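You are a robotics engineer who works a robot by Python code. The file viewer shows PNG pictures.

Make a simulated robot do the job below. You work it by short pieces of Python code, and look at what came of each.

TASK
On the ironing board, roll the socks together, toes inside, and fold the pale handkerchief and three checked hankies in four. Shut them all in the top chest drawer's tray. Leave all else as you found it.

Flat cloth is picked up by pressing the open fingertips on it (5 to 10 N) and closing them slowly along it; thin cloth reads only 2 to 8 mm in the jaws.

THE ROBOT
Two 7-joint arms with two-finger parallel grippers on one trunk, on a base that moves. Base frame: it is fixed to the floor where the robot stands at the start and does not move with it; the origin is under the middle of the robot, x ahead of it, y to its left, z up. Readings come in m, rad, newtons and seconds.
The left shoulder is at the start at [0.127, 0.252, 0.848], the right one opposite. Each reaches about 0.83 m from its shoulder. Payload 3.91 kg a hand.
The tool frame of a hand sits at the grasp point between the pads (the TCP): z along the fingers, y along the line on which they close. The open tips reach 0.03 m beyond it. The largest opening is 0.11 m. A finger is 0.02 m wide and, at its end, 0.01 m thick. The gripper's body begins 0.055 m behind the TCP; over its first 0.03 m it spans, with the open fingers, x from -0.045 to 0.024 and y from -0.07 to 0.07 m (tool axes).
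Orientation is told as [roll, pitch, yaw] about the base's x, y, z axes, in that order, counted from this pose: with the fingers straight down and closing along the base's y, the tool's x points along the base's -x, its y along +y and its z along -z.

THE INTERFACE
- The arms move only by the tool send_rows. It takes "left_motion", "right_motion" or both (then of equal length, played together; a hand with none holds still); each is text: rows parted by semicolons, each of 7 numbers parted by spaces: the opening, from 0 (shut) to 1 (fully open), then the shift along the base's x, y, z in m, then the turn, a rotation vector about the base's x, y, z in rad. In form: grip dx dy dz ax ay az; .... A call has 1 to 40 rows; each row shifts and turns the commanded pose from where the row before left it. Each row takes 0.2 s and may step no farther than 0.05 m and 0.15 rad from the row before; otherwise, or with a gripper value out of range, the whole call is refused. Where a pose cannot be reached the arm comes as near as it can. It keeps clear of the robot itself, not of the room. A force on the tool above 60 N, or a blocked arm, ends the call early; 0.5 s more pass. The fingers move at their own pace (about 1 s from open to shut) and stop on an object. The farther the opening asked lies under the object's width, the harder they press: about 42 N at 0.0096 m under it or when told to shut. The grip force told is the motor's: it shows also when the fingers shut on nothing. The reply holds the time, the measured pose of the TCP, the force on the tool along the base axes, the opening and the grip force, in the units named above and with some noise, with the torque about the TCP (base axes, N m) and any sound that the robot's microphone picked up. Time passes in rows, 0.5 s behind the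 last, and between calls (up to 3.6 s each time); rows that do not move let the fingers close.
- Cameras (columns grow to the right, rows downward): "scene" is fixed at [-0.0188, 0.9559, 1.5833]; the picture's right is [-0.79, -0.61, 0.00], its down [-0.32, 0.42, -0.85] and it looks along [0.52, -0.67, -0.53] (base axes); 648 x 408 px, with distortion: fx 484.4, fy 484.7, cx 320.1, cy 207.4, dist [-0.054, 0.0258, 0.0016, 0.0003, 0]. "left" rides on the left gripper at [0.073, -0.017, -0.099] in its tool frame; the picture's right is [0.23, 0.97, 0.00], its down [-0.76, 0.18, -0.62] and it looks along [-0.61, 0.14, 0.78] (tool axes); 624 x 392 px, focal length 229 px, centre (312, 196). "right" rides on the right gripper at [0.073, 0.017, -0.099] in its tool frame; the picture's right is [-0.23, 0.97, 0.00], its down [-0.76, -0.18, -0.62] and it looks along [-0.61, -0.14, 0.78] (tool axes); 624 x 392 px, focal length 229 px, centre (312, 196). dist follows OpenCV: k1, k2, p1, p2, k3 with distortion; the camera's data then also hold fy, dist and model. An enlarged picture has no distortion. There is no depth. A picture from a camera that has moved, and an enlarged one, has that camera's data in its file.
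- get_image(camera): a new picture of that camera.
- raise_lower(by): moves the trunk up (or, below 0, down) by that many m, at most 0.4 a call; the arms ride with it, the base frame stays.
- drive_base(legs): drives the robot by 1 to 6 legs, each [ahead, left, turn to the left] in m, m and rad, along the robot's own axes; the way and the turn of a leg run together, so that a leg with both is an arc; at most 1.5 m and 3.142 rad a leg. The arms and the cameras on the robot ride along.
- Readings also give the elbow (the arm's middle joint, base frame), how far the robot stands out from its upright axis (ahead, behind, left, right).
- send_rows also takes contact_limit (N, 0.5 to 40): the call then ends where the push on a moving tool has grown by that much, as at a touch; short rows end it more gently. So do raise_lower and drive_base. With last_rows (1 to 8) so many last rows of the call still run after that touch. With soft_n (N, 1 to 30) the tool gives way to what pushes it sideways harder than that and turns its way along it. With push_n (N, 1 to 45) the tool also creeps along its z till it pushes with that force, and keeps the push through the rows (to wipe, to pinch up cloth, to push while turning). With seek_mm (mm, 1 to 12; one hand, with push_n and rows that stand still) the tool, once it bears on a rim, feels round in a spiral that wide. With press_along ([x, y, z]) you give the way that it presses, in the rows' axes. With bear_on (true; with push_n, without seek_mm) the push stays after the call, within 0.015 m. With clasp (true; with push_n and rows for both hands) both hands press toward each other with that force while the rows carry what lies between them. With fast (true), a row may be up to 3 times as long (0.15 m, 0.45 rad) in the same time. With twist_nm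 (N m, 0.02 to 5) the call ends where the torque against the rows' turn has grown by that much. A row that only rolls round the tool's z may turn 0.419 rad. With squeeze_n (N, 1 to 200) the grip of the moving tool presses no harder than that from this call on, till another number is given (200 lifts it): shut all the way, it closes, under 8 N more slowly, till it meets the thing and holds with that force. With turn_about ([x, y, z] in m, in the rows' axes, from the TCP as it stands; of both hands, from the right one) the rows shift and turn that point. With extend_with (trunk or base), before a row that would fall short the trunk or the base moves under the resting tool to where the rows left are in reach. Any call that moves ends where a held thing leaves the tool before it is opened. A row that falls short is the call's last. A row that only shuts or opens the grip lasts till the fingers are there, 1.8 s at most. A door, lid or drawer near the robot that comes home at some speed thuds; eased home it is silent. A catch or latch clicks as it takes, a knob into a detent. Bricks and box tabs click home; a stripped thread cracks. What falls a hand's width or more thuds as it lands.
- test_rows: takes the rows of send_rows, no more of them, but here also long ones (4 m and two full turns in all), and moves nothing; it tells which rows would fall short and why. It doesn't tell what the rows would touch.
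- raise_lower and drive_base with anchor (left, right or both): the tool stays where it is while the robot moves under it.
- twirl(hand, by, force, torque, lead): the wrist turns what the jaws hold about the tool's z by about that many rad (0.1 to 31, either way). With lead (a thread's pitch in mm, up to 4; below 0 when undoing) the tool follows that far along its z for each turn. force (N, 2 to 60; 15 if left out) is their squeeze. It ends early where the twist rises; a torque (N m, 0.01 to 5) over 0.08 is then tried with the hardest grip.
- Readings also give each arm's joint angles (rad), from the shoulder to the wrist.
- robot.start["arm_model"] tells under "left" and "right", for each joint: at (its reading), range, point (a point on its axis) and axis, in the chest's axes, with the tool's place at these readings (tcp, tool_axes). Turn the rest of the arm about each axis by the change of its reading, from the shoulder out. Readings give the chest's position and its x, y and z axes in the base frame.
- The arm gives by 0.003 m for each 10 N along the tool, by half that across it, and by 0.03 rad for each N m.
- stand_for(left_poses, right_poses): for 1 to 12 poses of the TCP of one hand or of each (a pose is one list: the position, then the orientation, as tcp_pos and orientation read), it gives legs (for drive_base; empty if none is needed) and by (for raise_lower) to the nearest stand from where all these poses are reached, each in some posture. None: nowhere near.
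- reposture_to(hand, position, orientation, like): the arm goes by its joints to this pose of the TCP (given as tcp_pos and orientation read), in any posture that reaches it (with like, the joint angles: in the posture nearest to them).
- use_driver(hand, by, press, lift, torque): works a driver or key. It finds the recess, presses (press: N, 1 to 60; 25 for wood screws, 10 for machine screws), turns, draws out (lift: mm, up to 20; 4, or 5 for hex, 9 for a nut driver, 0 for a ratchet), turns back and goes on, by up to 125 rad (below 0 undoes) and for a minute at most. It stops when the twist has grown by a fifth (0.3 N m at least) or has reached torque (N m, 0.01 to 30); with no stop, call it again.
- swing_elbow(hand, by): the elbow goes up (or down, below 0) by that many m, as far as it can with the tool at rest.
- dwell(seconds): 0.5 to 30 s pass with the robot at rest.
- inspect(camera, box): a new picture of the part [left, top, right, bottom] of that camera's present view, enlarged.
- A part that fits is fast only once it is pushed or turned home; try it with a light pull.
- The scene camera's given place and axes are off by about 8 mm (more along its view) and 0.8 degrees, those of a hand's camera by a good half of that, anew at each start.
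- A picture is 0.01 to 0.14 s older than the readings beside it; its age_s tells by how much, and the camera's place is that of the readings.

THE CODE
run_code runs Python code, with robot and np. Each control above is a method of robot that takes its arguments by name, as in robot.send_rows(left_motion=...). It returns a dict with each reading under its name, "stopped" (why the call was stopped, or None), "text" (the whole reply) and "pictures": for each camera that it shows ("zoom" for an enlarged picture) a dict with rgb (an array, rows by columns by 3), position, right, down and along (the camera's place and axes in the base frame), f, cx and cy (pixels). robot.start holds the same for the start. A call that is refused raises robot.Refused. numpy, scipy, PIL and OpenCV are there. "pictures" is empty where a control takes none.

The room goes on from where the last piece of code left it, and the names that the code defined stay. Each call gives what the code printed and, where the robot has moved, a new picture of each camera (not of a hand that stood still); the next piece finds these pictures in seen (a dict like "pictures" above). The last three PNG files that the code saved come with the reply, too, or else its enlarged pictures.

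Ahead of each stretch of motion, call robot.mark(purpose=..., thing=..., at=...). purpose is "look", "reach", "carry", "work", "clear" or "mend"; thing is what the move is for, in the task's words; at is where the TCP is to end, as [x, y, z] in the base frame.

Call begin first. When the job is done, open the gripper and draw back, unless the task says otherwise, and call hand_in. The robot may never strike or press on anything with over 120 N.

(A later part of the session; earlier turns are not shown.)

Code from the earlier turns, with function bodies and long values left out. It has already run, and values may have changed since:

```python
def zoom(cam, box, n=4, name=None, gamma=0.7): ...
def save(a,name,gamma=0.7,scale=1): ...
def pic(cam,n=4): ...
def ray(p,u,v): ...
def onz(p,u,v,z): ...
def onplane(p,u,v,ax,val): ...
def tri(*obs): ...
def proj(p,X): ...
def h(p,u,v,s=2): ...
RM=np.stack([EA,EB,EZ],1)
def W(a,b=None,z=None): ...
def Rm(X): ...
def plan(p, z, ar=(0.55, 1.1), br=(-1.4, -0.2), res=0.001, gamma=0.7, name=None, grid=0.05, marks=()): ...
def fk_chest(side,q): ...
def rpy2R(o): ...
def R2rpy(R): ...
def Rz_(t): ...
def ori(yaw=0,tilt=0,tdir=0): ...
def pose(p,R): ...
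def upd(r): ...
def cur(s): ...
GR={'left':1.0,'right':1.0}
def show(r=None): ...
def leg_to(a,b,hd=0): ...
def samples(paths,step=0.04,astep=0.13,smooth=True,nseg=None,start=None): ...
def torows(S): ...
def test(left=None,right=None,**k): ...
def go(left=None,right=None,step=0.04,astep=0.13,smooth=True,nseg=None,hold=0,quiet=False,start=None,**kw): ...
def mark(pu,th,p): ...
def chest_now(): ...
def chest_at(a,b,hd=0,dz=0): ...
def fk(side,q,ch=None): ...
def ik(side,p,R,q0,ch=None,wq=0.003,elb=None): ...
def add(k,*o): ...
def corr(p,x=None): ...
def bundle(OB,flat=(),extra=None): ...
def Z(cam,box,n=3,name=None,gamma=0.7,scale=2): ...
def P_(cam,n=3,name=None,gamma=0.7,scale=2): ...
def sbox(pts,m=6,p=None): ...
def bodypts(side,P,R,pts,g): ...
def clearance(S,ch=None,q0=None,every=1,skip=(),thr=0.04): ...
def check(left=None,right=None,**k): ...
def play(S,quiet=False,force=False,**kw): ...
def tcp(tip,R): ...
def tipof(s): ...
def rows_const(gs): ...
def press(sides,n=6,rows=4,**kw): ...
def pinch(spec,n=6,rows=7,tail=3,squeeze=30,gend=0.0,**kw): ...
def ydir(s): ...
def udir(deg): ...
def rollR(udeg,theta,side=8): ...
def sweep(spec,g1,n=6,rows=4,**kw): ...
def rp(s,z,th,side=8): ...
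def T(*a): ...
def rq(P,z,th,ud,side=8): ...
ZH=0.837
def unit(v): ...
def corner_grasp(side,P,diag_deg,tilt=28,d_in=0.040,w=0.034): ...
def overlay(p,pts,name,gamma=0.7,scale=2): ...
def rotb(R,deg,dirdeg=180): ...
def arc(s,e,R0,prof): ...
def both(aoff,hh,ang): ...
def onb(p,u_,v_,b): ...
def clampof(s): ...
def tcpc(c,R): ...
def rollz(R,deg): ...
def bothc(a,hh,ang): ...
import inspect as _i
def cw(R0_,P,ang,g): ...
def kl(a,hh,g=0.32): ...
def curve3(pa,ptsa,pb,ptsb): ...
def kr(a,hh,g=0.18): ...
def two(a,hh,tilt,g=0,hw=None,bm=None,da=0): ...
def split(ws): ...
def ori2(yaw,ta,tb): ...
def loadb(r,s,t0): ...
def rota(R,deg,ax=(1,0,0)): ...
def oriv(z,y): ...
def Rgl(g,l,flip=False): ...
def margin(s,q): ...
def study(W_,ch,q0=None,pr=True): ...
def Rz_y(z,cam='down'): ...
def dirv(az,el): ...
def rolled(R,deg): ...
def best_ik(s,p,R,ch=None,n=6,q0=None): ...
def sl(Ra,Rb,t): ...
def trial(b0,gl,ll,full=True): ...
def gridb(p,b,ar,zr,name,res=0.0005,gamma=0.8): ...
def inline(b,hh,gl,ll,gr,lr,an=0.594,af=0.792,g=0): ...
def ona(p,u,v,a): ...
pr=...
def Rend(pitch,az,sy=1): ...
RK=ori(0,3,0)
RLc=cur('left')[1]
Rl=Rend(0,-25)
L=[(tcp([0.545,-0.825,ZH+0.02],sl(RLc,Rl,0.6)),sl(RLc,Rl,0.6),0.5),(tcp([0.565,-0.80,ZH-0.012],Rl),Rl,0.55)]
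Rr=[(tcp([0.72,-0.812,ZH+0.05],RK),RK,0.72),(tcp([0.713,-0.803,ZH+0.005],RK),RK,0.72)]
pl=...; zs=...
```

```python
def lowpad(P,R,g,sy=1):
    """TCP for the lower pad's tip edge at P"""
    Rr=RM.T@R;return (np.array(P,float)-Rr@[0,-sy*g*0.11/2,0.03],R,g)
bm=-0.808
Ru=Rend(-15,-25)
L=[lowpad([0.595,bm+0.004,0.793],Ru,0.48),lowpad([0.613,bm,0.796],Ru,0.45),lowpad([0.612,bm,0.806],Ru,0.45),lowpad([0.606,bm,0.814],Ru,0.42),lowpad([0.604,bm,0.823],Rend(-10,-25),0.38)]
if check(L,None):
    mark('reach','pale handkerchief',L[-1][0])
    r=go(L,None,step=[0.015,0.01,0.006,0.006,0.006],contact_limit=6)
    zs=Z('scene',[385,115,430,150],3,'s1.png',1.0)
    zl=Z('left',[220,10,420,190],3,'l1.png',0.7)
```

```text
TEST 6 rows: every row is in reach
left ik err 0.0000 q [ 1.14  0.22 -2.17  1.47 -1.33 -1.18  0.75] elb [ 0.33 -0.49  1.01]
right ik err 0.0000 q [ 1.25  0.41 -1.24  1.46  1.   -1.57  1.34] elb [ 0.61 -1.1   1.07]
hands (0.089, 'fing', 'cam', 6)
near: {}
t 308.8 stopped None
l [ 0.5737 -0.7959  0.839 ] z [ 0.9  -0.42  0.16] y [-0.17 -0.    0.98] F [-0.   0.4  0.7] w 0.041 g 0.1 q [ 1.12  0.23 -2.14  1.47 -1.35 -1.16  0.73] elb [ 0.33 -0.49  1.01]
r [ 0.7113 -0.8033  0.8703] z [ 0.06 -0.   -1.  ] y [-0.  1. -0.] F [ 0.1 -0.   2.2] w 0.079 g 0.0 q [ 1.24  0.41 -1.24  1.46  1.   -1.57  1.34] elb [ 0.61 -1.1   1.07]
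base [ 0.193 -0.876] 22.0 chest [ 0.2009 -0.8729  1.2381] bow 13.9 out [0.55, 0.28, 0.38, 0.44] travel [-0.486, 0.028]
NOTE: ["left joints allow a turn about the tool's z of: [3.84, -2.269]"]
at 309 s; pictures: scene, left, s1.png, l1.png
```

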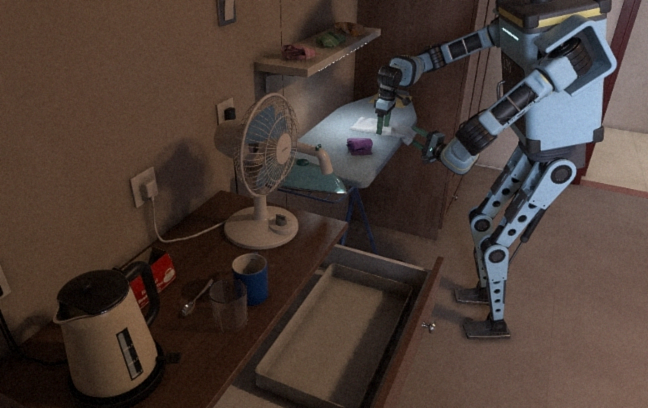

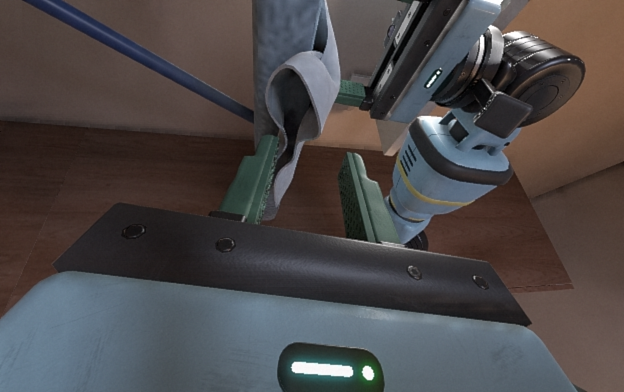

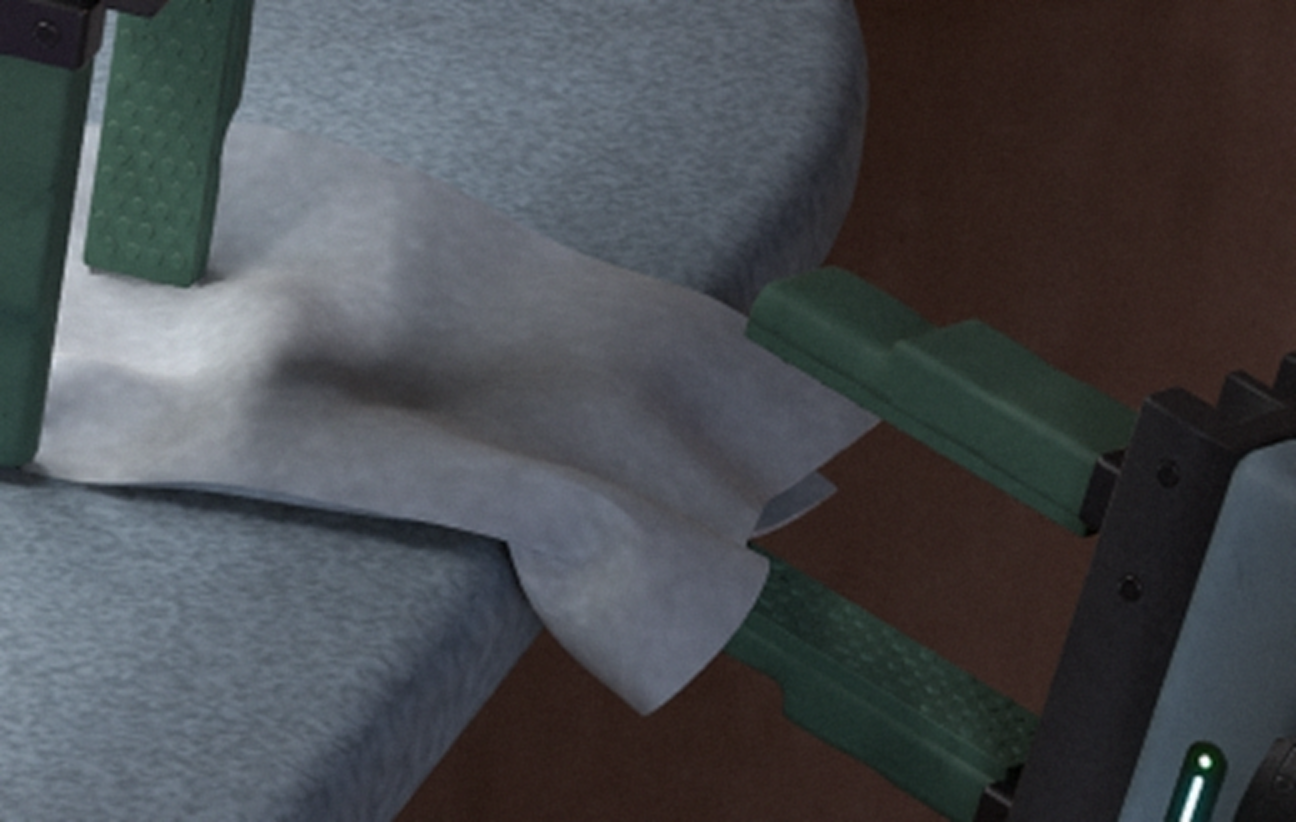

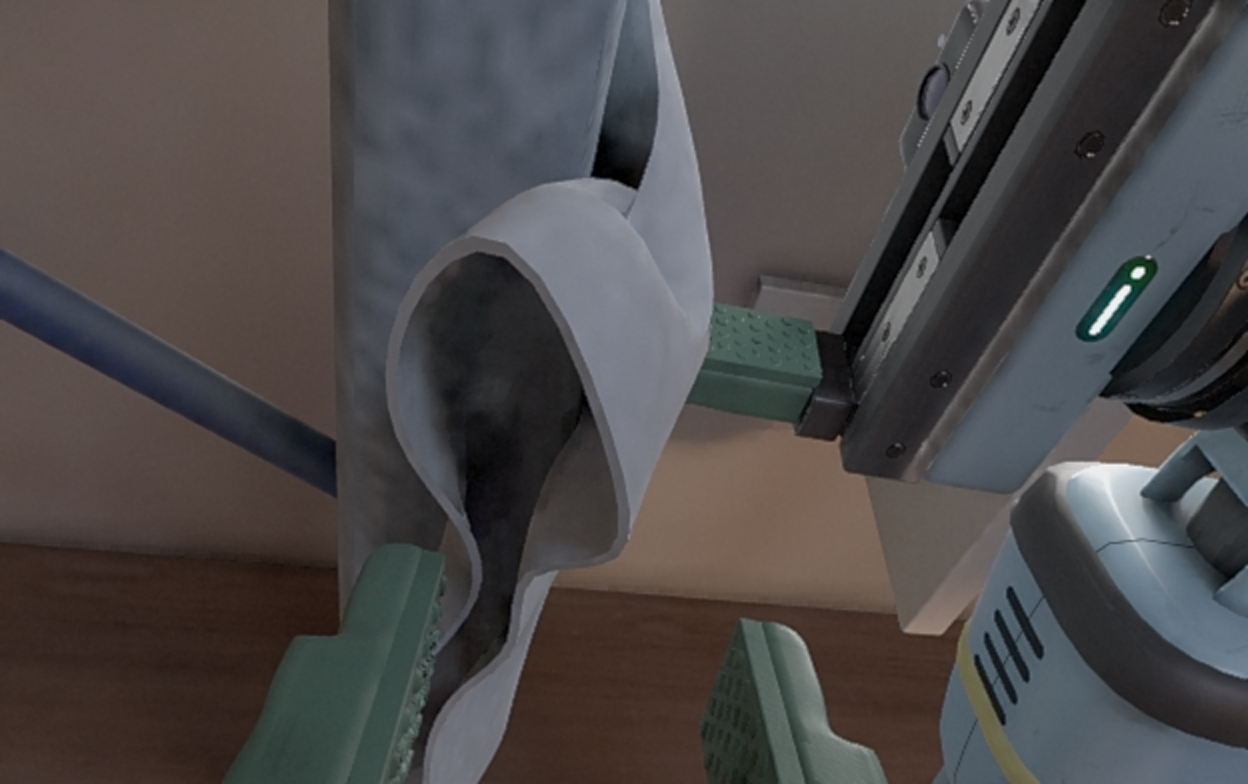

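```python
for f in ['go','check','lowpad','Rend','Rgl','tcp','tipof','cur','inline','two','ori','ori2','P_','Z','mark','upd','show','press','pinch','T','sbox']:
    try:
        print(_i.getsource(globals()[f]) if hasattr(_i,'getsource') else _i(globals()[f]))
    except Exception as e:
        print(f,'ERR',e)
```

```text
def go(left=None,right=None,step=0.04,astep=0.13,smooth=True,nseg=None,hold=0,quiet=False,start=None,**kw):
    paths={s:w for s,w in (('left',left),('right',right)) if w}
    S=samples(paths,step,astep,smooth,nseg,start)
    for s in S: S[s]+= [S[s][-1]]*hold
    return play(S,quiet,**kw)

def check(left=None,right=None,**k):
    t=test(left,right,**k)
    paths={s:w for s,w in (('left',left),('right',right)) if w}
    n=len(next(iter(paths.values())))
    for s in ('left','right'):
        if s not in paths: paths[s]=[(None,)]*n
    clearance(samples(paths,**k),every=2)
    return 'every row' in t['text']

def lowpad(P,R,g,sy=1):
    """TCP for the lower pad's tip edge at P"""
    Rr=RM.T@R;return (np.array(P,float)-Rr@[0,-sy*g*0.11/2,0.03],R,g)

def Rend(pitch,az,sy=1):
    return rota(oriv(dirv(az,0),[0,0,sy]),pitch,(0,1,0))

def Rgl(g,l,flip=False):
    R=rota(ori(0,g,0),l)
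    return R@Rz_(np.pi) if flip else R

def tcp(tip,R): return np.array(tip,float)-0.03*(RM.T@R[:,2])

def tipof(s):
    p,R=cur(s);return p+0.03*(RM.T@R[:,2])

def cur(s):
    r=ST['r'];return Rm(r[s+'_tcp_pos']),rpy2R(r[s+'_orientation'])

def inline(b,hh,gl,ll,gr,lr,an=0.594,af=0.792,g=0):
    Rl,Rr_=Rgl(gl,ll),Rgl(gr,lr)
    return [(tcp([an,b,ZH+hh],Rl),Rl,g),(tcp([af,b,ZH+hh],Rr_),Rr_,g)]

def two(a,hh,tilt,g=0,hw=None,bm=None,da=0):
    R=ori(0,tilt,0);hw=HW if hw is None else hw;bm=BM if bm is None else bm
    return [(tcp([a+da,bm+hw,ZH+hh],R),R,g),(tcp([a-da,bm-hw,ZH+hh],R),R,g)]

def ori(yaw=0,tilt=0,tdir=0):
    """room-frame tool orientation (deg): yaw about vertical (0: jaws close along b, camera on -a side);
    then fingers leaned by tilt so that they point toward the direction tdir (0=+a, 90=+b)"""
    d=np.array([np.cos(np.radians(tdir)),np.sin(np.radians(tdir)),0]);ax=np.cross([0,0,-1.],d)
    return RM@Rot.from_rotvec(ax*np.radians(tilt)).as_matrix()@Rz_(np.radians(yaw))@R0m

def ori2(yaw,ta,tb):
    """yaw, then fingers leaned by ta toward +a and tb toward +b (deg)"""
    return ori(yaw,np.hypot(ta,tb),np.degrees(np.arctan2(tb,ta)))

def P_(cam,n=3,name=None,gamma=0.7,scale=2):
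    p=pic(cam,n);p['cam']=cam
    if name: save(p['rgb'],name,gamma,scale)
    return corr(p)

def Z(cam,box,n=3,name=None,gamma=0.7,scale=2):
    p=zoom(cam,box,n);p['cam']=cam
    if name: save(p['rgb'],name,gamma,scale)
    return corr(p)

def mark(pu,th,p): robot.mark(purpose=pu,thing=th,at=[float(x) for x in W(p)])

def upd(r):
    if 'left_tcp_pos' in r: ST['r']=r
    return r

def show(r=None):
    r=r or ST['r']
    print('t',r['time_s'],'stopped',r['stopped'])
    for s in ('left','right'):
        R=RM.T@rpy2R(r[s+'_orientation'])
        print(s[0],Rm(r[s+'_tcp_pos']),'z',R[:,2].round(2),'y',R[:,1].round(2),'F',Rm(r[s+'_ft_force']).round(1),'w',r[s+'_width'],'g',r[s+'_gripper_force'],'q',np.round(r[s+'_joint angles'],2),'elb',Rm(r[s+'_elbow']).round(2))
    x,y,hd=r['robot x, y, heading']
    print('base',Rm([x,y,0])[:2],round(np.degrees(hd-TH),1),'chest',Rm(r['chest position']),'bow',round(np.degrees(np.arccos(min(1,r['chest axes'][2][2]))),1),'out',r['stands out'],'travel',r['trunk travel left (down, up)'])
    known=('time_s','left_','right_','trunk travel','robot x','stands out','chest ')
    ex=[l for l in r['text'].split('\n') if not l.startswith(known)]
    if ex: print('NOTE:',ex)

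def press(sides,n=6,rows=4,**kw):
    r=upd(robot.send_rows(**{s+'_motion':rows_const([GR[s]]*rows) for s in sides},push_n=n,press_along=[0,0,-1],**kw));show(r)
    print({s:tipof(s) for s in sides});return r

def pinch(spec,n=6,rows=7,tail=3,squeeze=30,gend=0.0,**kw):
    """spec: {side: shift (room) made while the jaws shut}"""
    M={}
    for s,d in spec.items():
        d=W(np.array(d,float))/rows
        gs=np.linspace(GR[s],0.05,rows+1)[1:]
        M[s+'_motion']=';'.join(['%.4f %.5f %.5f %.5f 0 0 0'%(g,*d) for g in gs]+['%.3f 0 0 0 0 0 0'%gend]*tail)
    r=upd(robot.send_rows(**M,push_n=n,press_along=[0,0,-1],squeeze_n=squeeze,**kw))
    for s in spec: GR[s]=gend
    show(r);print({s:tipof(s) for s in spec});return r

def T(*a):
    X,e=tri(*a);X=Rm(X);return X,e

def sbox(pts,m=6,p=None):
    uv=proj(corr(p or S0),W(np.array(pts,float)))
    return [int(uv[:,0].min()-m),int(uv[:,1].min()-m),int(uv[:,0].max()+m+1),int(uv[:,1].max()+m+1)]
at 309 s; pictures: none, as the robot has not moved
```

```python
show()
print(tipof('left'),tipof('right'),GR)
pS=P_('scene',3,'s0.png');pL=P_('left',3,'l0.png');pR=P_('right',3,'r0.png')
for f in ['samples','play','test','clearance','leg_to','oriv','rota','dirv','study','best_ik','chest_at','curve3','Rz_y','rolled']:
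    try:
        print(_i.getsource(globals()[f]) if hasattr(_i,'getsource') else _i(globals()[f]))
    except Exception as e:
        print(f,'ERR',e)
```

```text
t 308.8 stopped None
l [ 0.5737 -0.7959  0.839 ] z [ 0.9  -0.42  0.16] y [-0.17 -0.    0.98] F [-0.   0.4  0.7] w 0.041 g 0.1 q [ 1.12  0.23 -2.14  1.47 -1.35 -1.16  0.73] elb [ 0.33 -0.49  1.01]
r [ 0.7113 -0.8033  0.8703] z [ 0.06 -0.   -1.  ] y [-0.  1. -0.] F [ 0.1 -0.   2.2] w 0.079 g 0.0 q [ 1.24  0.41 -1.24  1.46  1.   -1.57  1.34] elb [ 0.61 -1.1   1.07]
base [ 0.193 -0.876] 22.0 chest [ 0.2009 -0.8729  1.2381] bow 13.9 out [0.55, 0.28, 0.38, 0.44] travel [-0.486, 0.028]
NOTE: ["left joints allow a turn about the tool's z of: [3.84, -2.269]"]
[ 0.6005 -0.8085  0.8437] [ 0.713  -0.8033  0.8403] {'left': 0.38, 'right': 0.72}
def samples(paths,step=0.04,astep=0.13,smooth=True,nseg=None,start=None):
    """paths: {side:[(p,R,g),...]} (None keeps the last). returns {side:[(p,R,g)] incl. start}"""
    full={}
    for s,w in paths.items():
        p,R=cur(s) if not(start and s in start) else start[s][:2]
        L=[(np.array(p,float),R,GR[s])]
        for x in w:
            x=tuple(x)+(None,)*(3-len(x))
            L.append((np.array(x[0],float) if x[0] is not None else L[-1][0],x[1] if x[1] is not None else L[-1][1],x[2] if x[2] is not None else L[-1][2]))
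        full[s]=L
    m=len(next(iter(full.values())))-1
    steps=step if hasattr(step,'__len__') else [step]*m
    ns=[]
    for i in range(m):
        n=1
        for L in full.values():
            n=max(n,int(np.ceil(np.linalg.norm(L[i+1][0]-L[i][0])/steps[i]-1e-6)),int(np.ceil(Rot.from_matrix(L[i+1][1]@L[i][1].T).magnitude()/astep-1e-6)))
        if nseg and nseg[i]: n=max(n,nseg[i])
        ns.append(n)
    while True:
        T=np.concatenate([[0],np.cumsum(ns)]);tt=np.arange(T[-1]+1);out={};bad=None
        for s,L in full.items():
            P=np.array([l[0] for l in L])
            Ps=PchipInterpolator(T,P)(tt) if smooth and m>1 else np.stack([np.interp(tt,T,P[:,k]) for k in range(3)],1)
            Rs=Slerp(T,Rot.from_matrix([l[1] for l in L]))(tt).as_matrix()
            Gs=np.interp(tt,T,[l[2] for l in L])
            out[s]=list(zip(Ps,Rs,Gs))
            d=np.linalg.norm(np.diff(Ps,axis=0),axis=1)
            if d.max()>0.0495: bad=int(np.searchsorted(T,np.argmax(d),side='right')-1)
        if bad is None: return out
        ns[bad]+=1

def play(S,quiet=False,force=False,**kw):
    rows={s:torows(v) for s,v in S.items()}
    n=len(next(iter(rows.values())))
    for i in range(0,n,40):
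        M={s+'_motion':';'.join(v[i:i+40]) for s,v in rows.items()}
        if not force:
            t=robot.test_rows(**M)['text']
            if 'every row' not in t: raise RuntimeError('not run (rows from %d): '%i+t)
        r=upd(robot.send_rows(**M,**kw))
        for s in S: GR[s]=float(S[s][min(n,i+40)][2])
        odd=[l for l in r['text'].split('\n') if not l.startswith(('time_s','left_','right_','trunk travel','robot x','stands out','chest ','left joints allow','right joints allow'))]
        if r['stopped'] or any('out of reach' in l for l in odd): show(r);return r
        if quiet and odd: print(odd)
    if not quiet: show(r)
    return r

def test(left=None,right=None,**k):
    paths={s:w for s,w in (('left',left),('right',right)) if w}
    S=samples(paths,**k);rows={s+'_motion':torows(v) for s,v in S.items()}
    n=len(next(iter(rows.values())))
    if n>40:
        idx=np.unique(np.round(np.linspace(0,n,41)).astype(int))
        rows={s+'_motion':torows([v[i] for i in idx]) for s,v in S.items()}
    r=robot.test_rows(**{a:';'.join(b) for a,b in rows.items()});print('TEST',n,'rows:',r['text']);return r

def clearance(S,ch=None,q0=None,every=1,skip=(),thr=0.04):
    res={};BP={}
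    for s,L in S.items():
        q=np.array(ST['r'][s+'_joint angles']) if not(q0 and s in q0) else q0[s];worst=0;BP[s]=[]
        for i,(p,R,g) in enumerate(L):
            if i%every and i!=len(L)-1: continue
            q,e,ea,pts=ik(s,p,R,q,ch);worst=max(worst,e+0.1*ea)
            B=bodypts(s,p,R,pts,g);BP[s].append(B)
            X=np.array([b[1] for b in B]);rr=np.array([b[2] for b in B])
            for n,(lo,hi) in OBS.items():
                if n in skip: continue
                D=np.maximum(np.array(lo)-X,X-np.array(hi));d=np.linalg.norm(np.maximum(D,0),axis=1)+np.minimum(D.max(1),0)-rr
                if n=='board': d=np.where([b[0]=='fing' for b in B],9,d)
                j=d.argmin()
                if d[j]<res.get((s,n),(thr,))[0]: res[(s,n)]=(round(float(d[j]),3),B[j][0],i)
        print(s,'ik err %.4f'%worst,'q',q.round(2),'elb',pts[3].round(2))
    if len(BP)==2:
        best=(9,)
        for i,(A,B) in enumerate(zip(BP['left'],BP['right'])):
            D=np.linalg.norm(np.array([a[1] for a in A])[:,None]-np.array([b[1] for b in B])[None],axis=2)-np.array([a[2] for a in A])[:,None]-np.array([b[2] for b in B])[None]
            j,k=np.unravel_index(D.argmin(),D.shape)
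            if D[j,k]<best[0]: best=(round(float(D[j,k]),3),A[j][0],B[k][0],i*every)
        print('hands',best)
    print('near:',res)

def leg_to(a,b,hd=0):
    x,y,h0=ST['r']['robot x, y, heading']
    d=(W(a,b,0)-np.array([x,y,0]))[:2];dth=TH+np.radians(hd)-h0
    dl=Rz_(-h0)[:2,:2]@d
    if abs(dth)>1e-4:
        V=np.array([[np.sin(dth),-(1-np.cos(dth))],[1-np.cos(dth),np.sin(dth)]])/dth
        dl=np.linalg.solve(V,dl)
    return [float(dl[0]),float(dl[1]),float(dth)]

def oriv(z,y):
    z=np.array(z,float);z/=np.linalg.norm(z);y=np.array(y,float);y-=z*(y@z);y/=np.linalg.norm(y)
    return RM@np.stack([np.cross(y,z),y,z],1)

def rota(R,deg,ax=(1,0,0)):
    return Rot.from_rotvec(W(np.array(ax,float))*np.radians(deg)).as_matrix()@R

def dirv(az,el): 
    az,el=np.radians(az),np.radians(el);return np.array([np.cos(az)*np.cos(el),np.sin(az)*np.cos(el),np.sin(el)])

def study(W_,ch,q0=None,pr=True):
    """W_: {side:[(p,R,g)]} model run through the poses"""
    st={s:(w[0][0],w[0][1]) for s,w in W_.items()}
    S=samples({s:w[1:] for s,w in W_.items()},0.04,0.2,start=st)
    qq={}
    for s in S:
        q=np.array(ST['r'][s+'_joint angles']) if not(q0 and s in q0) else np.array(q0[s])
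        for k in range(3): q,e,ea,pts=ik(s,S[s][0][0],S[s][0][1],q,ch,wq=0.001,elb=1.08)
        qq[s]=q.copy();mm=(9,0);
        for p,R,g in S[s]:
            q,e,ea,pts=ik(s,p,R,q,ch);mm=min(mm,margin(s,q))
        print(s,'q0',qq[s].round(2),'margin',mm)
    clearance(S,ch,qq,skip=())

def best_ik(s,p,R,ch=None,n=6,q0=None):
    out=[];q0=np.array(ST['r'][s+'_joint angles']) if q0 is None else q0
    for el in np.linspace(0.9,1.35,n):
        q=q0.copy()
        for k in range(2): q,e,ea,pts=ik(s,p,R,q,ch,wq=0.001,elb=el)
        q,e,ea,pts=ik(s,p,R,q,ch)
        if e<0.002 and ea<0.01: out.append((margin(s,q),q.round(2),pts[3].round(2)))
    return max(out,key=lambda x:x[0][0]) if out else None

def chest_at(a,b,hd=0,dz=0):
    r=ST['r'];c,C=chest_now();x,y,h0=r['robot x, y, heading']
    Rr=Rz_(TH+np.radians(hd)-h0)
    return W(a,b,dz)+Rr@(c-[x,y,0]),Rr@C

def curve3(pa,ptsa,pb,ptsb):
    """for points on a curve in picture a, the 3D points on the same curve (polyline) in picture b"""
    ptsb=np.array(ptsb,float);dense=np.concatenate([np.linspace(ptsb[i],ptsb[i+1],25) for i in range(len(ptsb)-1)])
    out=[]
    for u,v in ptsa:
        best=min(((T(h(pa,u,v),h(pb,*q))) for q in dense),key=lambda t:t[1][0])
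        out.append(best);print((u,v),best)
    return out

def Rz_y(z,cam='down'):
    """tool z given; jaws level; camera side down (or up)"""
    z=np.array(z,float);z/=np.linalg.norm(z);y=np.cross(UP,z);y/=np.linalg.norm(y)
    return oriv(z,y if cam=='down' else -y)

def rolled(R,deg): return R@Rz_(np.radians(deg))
at 309 s; pictures: s0.png, l0.png, r0.png
```

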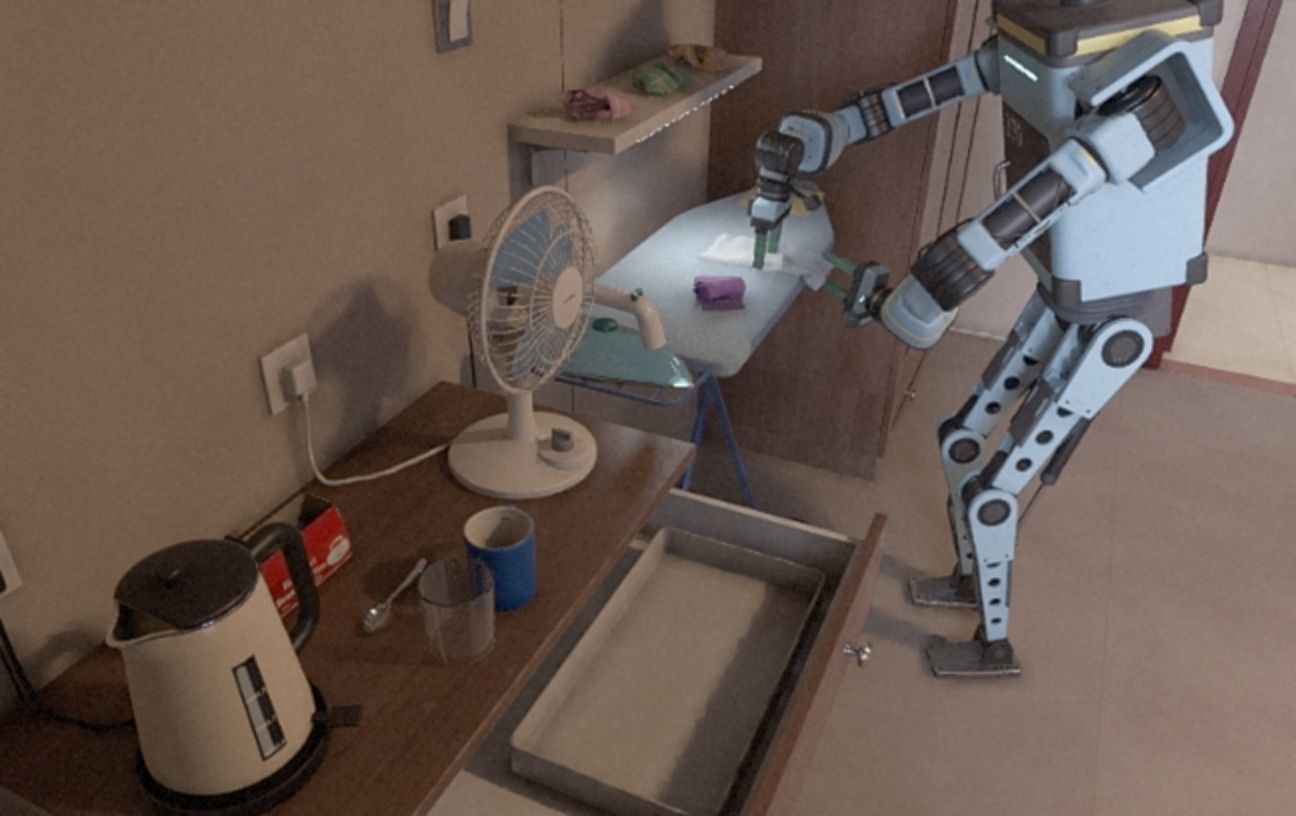

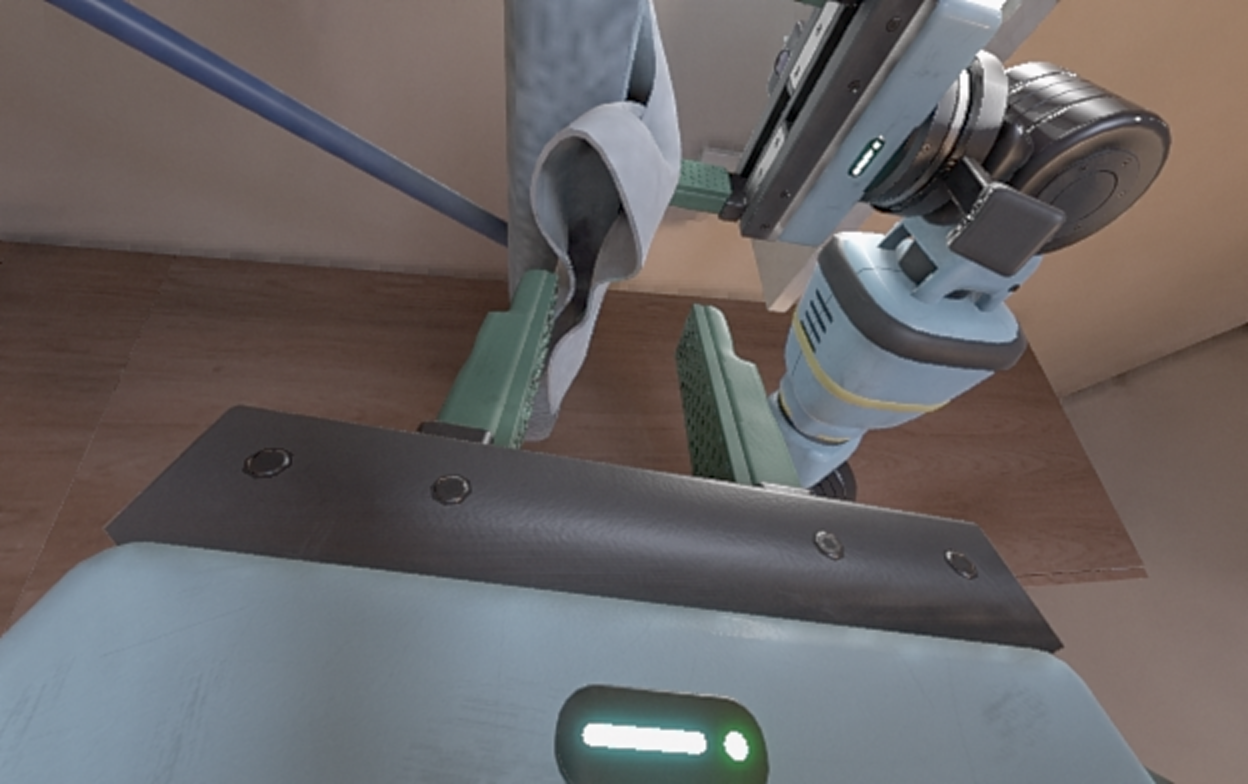

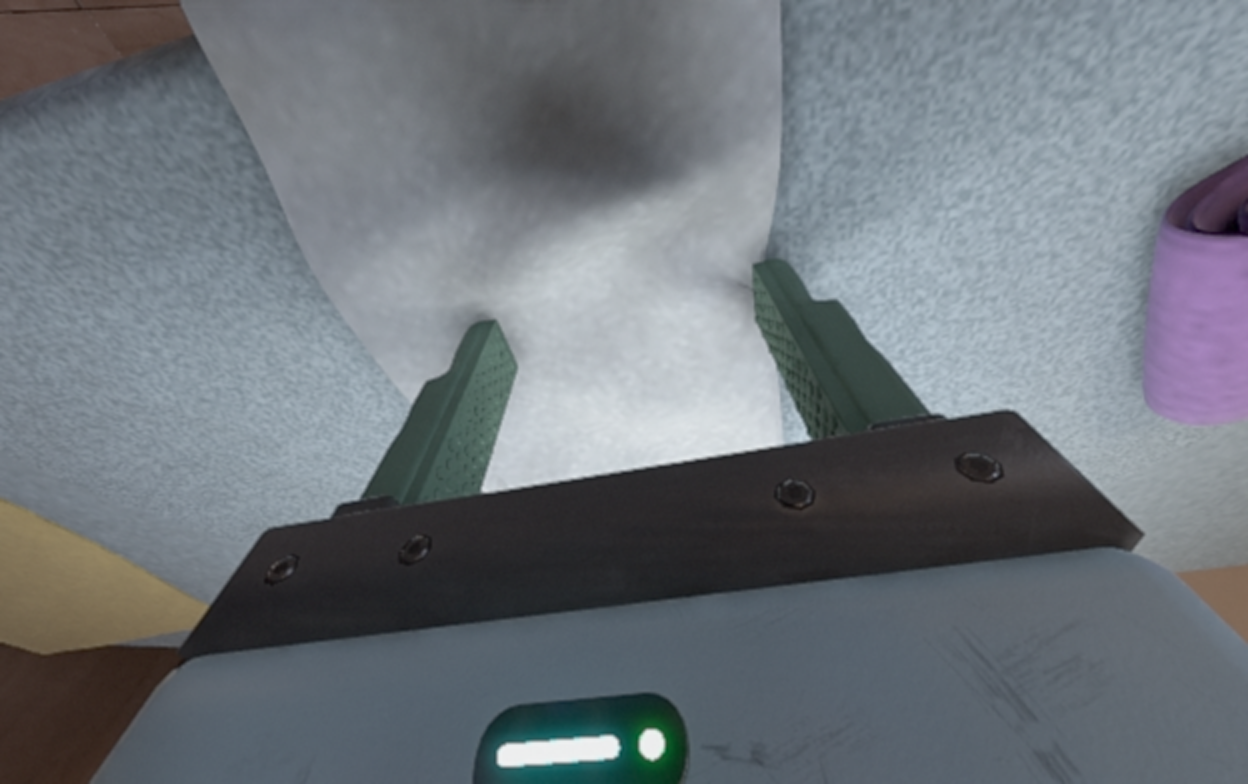

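```python
mark('reach','pale handkerchief',[0.59,-0.796,0.835])
r=go(left=[lowpad([0.614,-0.808,0.826],Rend(-5,-25),0.38),lowpad([0.617,-0.808,0.831],Rend(0,-25),0.33)],step=0.01,contact_limit=5)
print(tipof('left'))
pL=P_('left',3,'l0.png')
pz=Z('scene',sbox([[0.55,-0.9,0.8],[0.87,-0.72,0.9],[0.55,-0.72,0.8],[0.87,-0.9,0.9]]),3,'s0.png')
```

```text
t 310.1 stopped None
l [ 0.5892 -0.7951  0.849 ] z [ 0.9  -0.43 -0.  ] y [ 0. -0.  1.] F [-0.6  0.5  0.8] w 0.0358 g 0.1 q [ 1.19  0.27 -2.1   1.6  -1.15 -1.    0.67] elb [ 0.34 -0.48  1.03]
r [ 0.7114 -0.8033  0.8702] z [ 0.06 -0.   -1.  ] y [-0.  1. -0.] F [-0.1 -0.1  2.4] w 0.079 g 0.0 q [ 1.24  0.41 -1.24  1.46  1.   -1.57  1.34] elb [ 0.61 -1.1   1.07]
base [ 0.193 -0.876] 22.0 chest [ 0.2008 -0.8727  1.2381] bow 13.8 out [0.55, 0.28, 0.39, 0.44] travel [-0.486, 0.028]
NOTE: ["left joints allow a turn about the tool's z of: [3.84, -2.443]"]
[ 0.6164 -0.8079  0.8489]
at 310 s; pictures: scene, left, l0.png, s0.png
```

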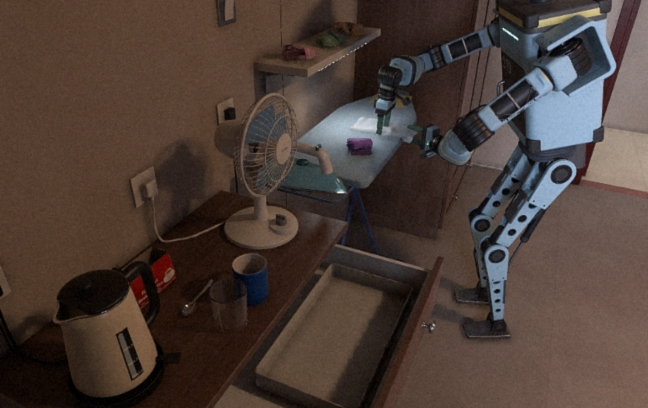

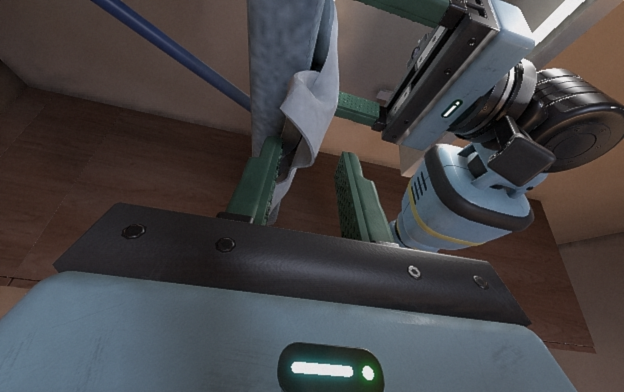

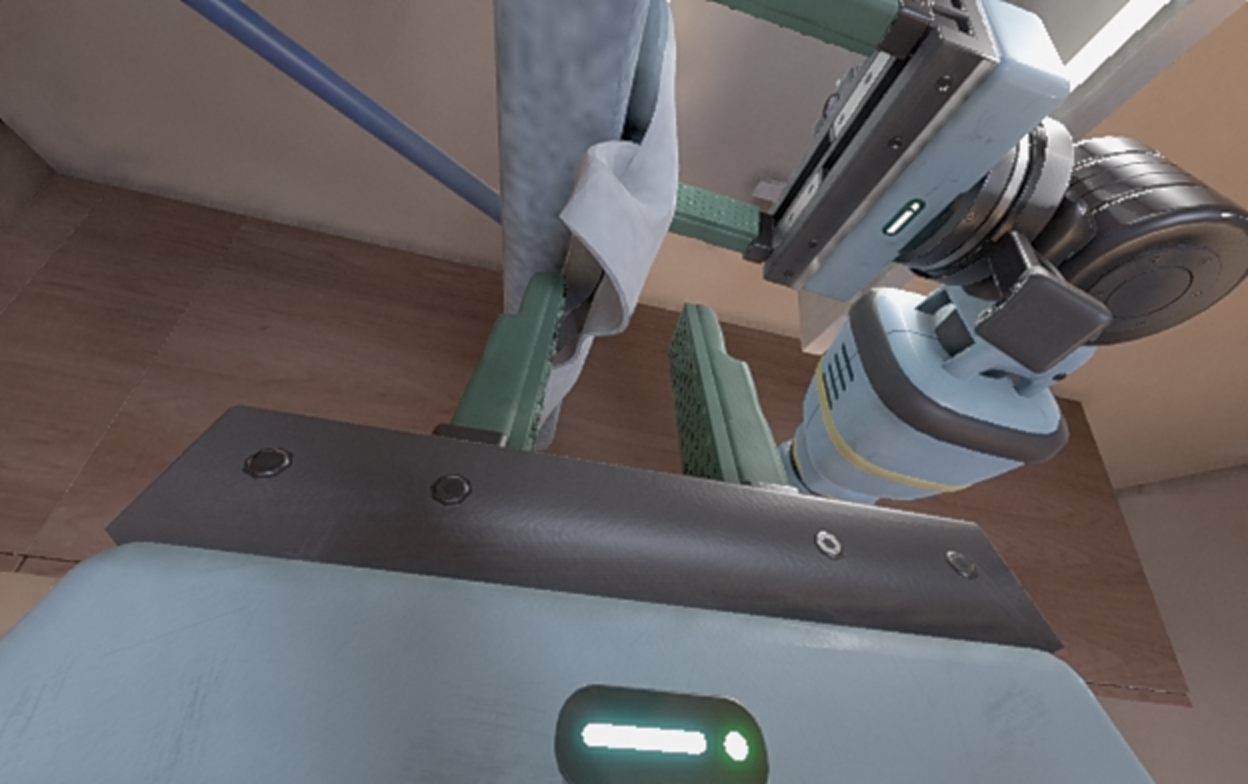

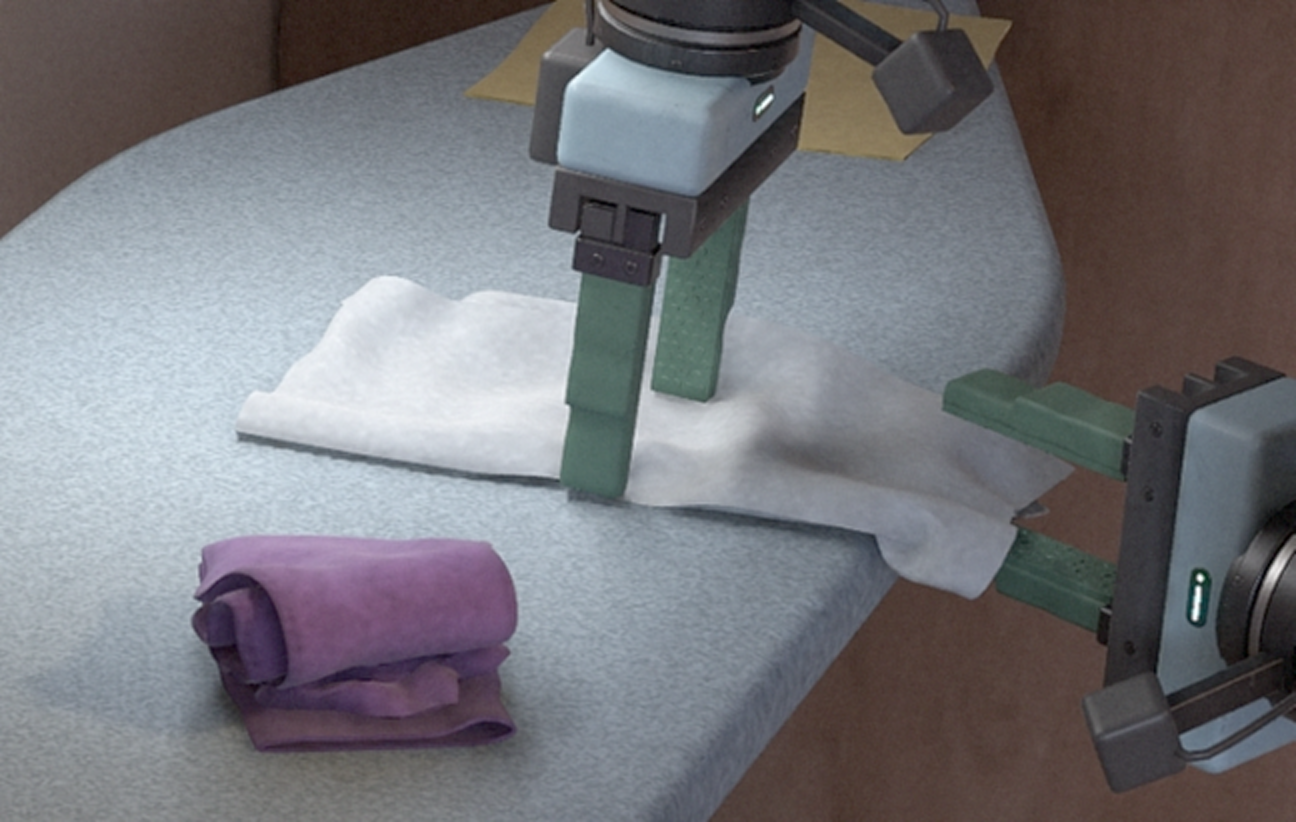

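```python
R=Rend(0,-25)
r=go(left=[(tcp([0.617,-0.808,0.8365],R),R,0.06),(tcp([0.617,-0.808,0.8355],R),R,0.0)],nseg=[3,1],hold=2,squeeze_n=30)
print(tipof('left'))
pL=P_('left',3,'l0.png')
pz=Z('scene',sbox([[0.55,-0.9,0.8],[0.87,-0.72,0.9],[0.55,-0.72,0.8],[0.87,-0.9,0.9]]),3,'s0.png')
```

```text
t 312.0 stopped None
l [ 0.5903 -0.7952  0.8373] z [ 0.91 -0.42  0.01] y [-0.01  0.01  1.  ] F [-0.5  1.8  5.1] w 0.0019 g 25.7 q [ 1.16  0.25 -2.09  1.54 -1.19 -1.02  0.71] elb [ 0.33 -0.48  1.02]
r [ 0.7111 -0.8033  0.8703] z [ 0.06 -0.   -1.  ] y [-0.  1. -0.] F [0.3 0.1 2.3] w 0.079 g 0.0 q [ 1.24  0.41 -1.24  1.46  1.   -1.57  1.34] elb [ 0.61 -1.1   1.07]
base [ 0.193 -0.876] 22.0 chest [ 0.2005 -0.8727  1.2381] bow 13.8 out [0.55, 0.28, 0.38, 0.44] travel [-0.486, 0.028]
NOTE: ["left joints allow a turn about the tool's z of: [3.84, -2.443]"]
[ 0.6175 -0.8077  0.8377]
at 312 s; pictures: scene, left, l0.png, s0.png
```

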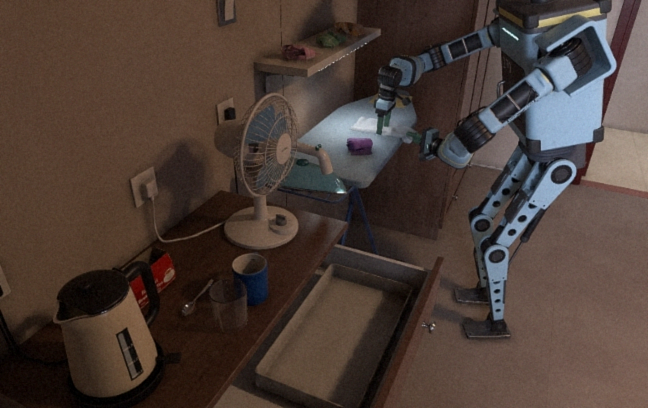

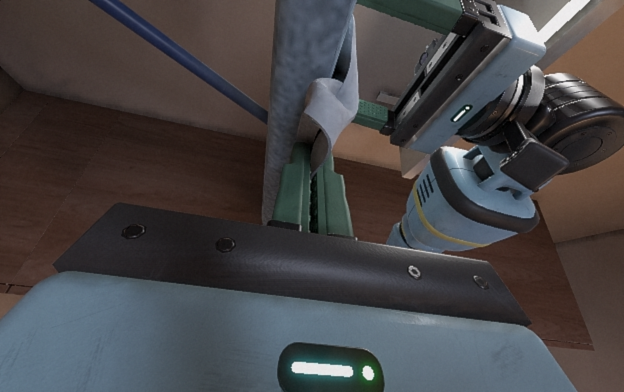

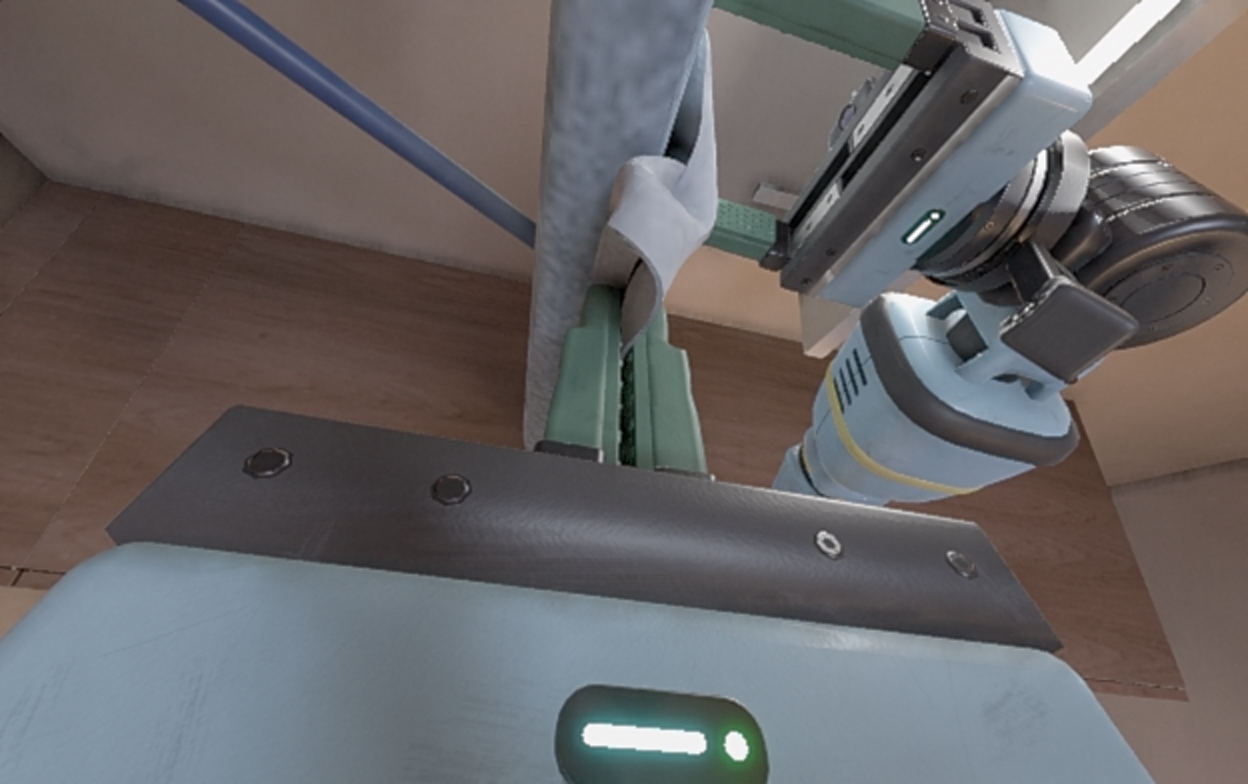

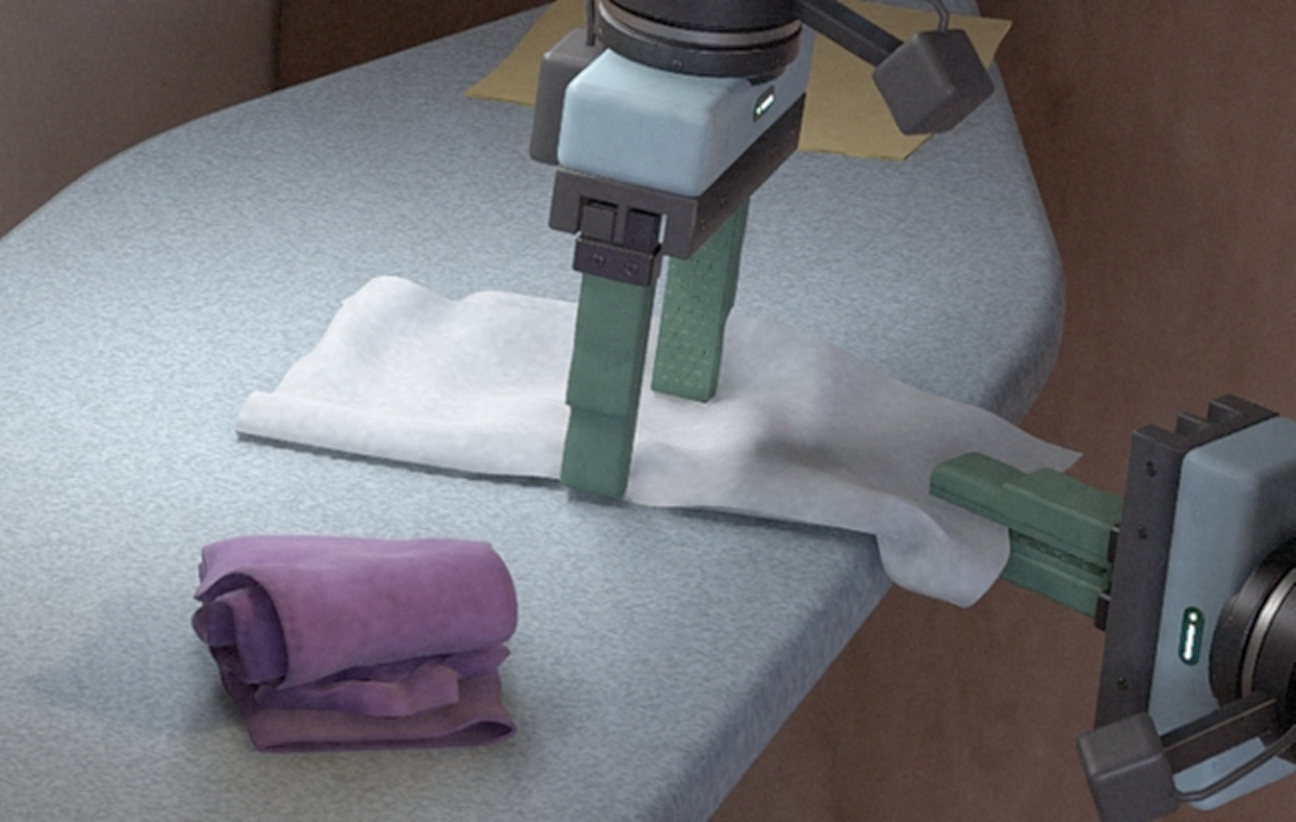

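```python
def Lp(a,hh,pitch,az=-25,b=-0.808,g=0):
    R=Rend(pitch,az);return (tcp([a,b,0.835+hh],R),R,g)
pr,Rr0=cur('right')
Rv=ori2(0,8,20)
L=[Lp(0.624,0.026,12),Lp(0.640,0.047,22)]
check(left=L)
L2=[Lp(0.636,0.047,22),Lp(0.61,0.052,22),Lp(0.575,0.062,26),Lp(0.545,0.078,32)]
R2=[(pr+[0.005,-0.004,0.03],Rr0,0.72),(pr+[0.015,-0.06,0.075],sl(Rr0,Rv,0.4),0.6),(pr+[0.015,-0.13,0.105],sl(Rr0,Rv,0.8),0.5),(pr+[0.015,-0.18,0.12],Rv,0.45)]
check(left=L+L2,right=[(pr,Rr0,0.72)]*2+R2)
```

```text
TEST 4 rows: every row is in reach
left ik err 0.0000 q [ 1.47  0.28 -2.09  1.82 -0.47 -0.84  0.49] elb [ 0.38 -0.46  1.11]
right ik err 0.0000 q [ 1.24  0.41 -1.24  1.46  0.99 -1.57  1.34] elb [ 0.61 -1.1   1.07]
hands (0.021, 'body', 'cam', 4)
near: {}
TEST 11 rows: every row is in reach
left ik err 0.0000 q [ 1.56  0.36 -2.14  2.21 -0.22 -1.04  0.38] elb [ 0.37 -0.43  1.14]
right ik err 0.0000 q [ 1.11  1.13 -0.93  2.    1.33 -1.3   1.15] elb [ 0.55 -1.32  1.14]
hands (0.021, 'body', 'cam', 4)
near: {('right', 'ward'): (-0.021, 'elbow', 11)}
at 312 s; pictures: scene
```

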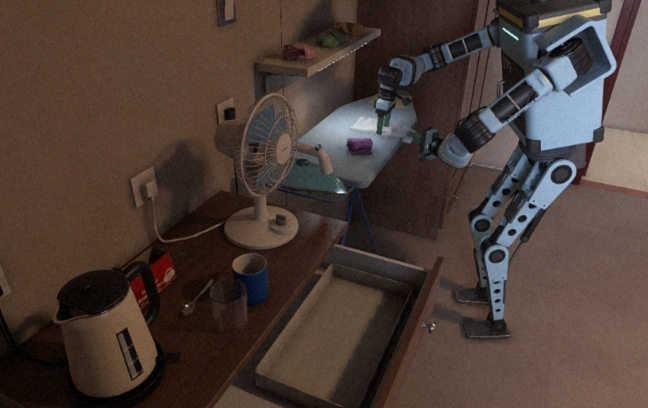

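```python
for Rv,pe in [(ori2(0,15,0),[0.75,-0.97,0.97]),(ori2(0,25,-5),[0.76,-0.97,0.96]),(ori2(0,25,0),[0.74,-0.99,0.95])]:
    pe=np.array(pe)
    R2=[(pr+[0.005,-0.004,0.03],Rr0,0.72),(pr+(pe-pr)*[0.4,0.35,0.65],sl(Rr0,Rv,0.35),0.6),(pr+(pe-pr)*[0.8,0.72,0.9],sl(Rr0,Rv,0.75),0.5),(pe,Rv,0.45)]
    check(left=L+L2,right=[(pr,Rr0,0.72)]*2+R2)
```

```text
TEST 11 rows: every row is in reach
left ik err 0.0000 q [ 1.56  0.36 -2.14  2.21 -0.22 -1.04  0.38] elb [ 0.37 -0.43  1.14]
right ik err 0.0000 q [ 1.27  0.93 -1.13  1.92  1.02 -1.6   1.28] elb [ 0.59 -1.26  1.13]
hands (0.021, 'body', 'cam', 4)
near: {('right', 'ward'): (0.038, 'elbow', 11)}
TEST 11 rows: every row is in reach
left ik err 0.0000 q [ 1.56  0.36 -2.14  2.21 -0.22 -1.04  0.38] elb [ 0.37 -0.43  1.14]
right ik err 0.0000 q [ 1.28  0.91 -1.22  1.96  0.8  -1.61  1.36] elb [ 0.59 -1.25  1.13]
hands (0.021, 'body', 'cam', 4)
near: {}
TEST 11 rows: every row is in reach
left ik err 0.0000 q [ 1.56  0.36 -2.14  2.21 -0.22 -1.04  0.38] elb [ 0.37 -0.43  1.14]
right ik err 0.0000 q [ 1.2   1.02 -1.19  2.07  0.8  -1.5   1.38] elb [ 0.57 -1.29  1.13]
hands (0.021, 'body', 'cam', 4)
near: {('right', 'ward'): (0.01, 'elbow', 11)}
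at 312 s; pictures: scene
```

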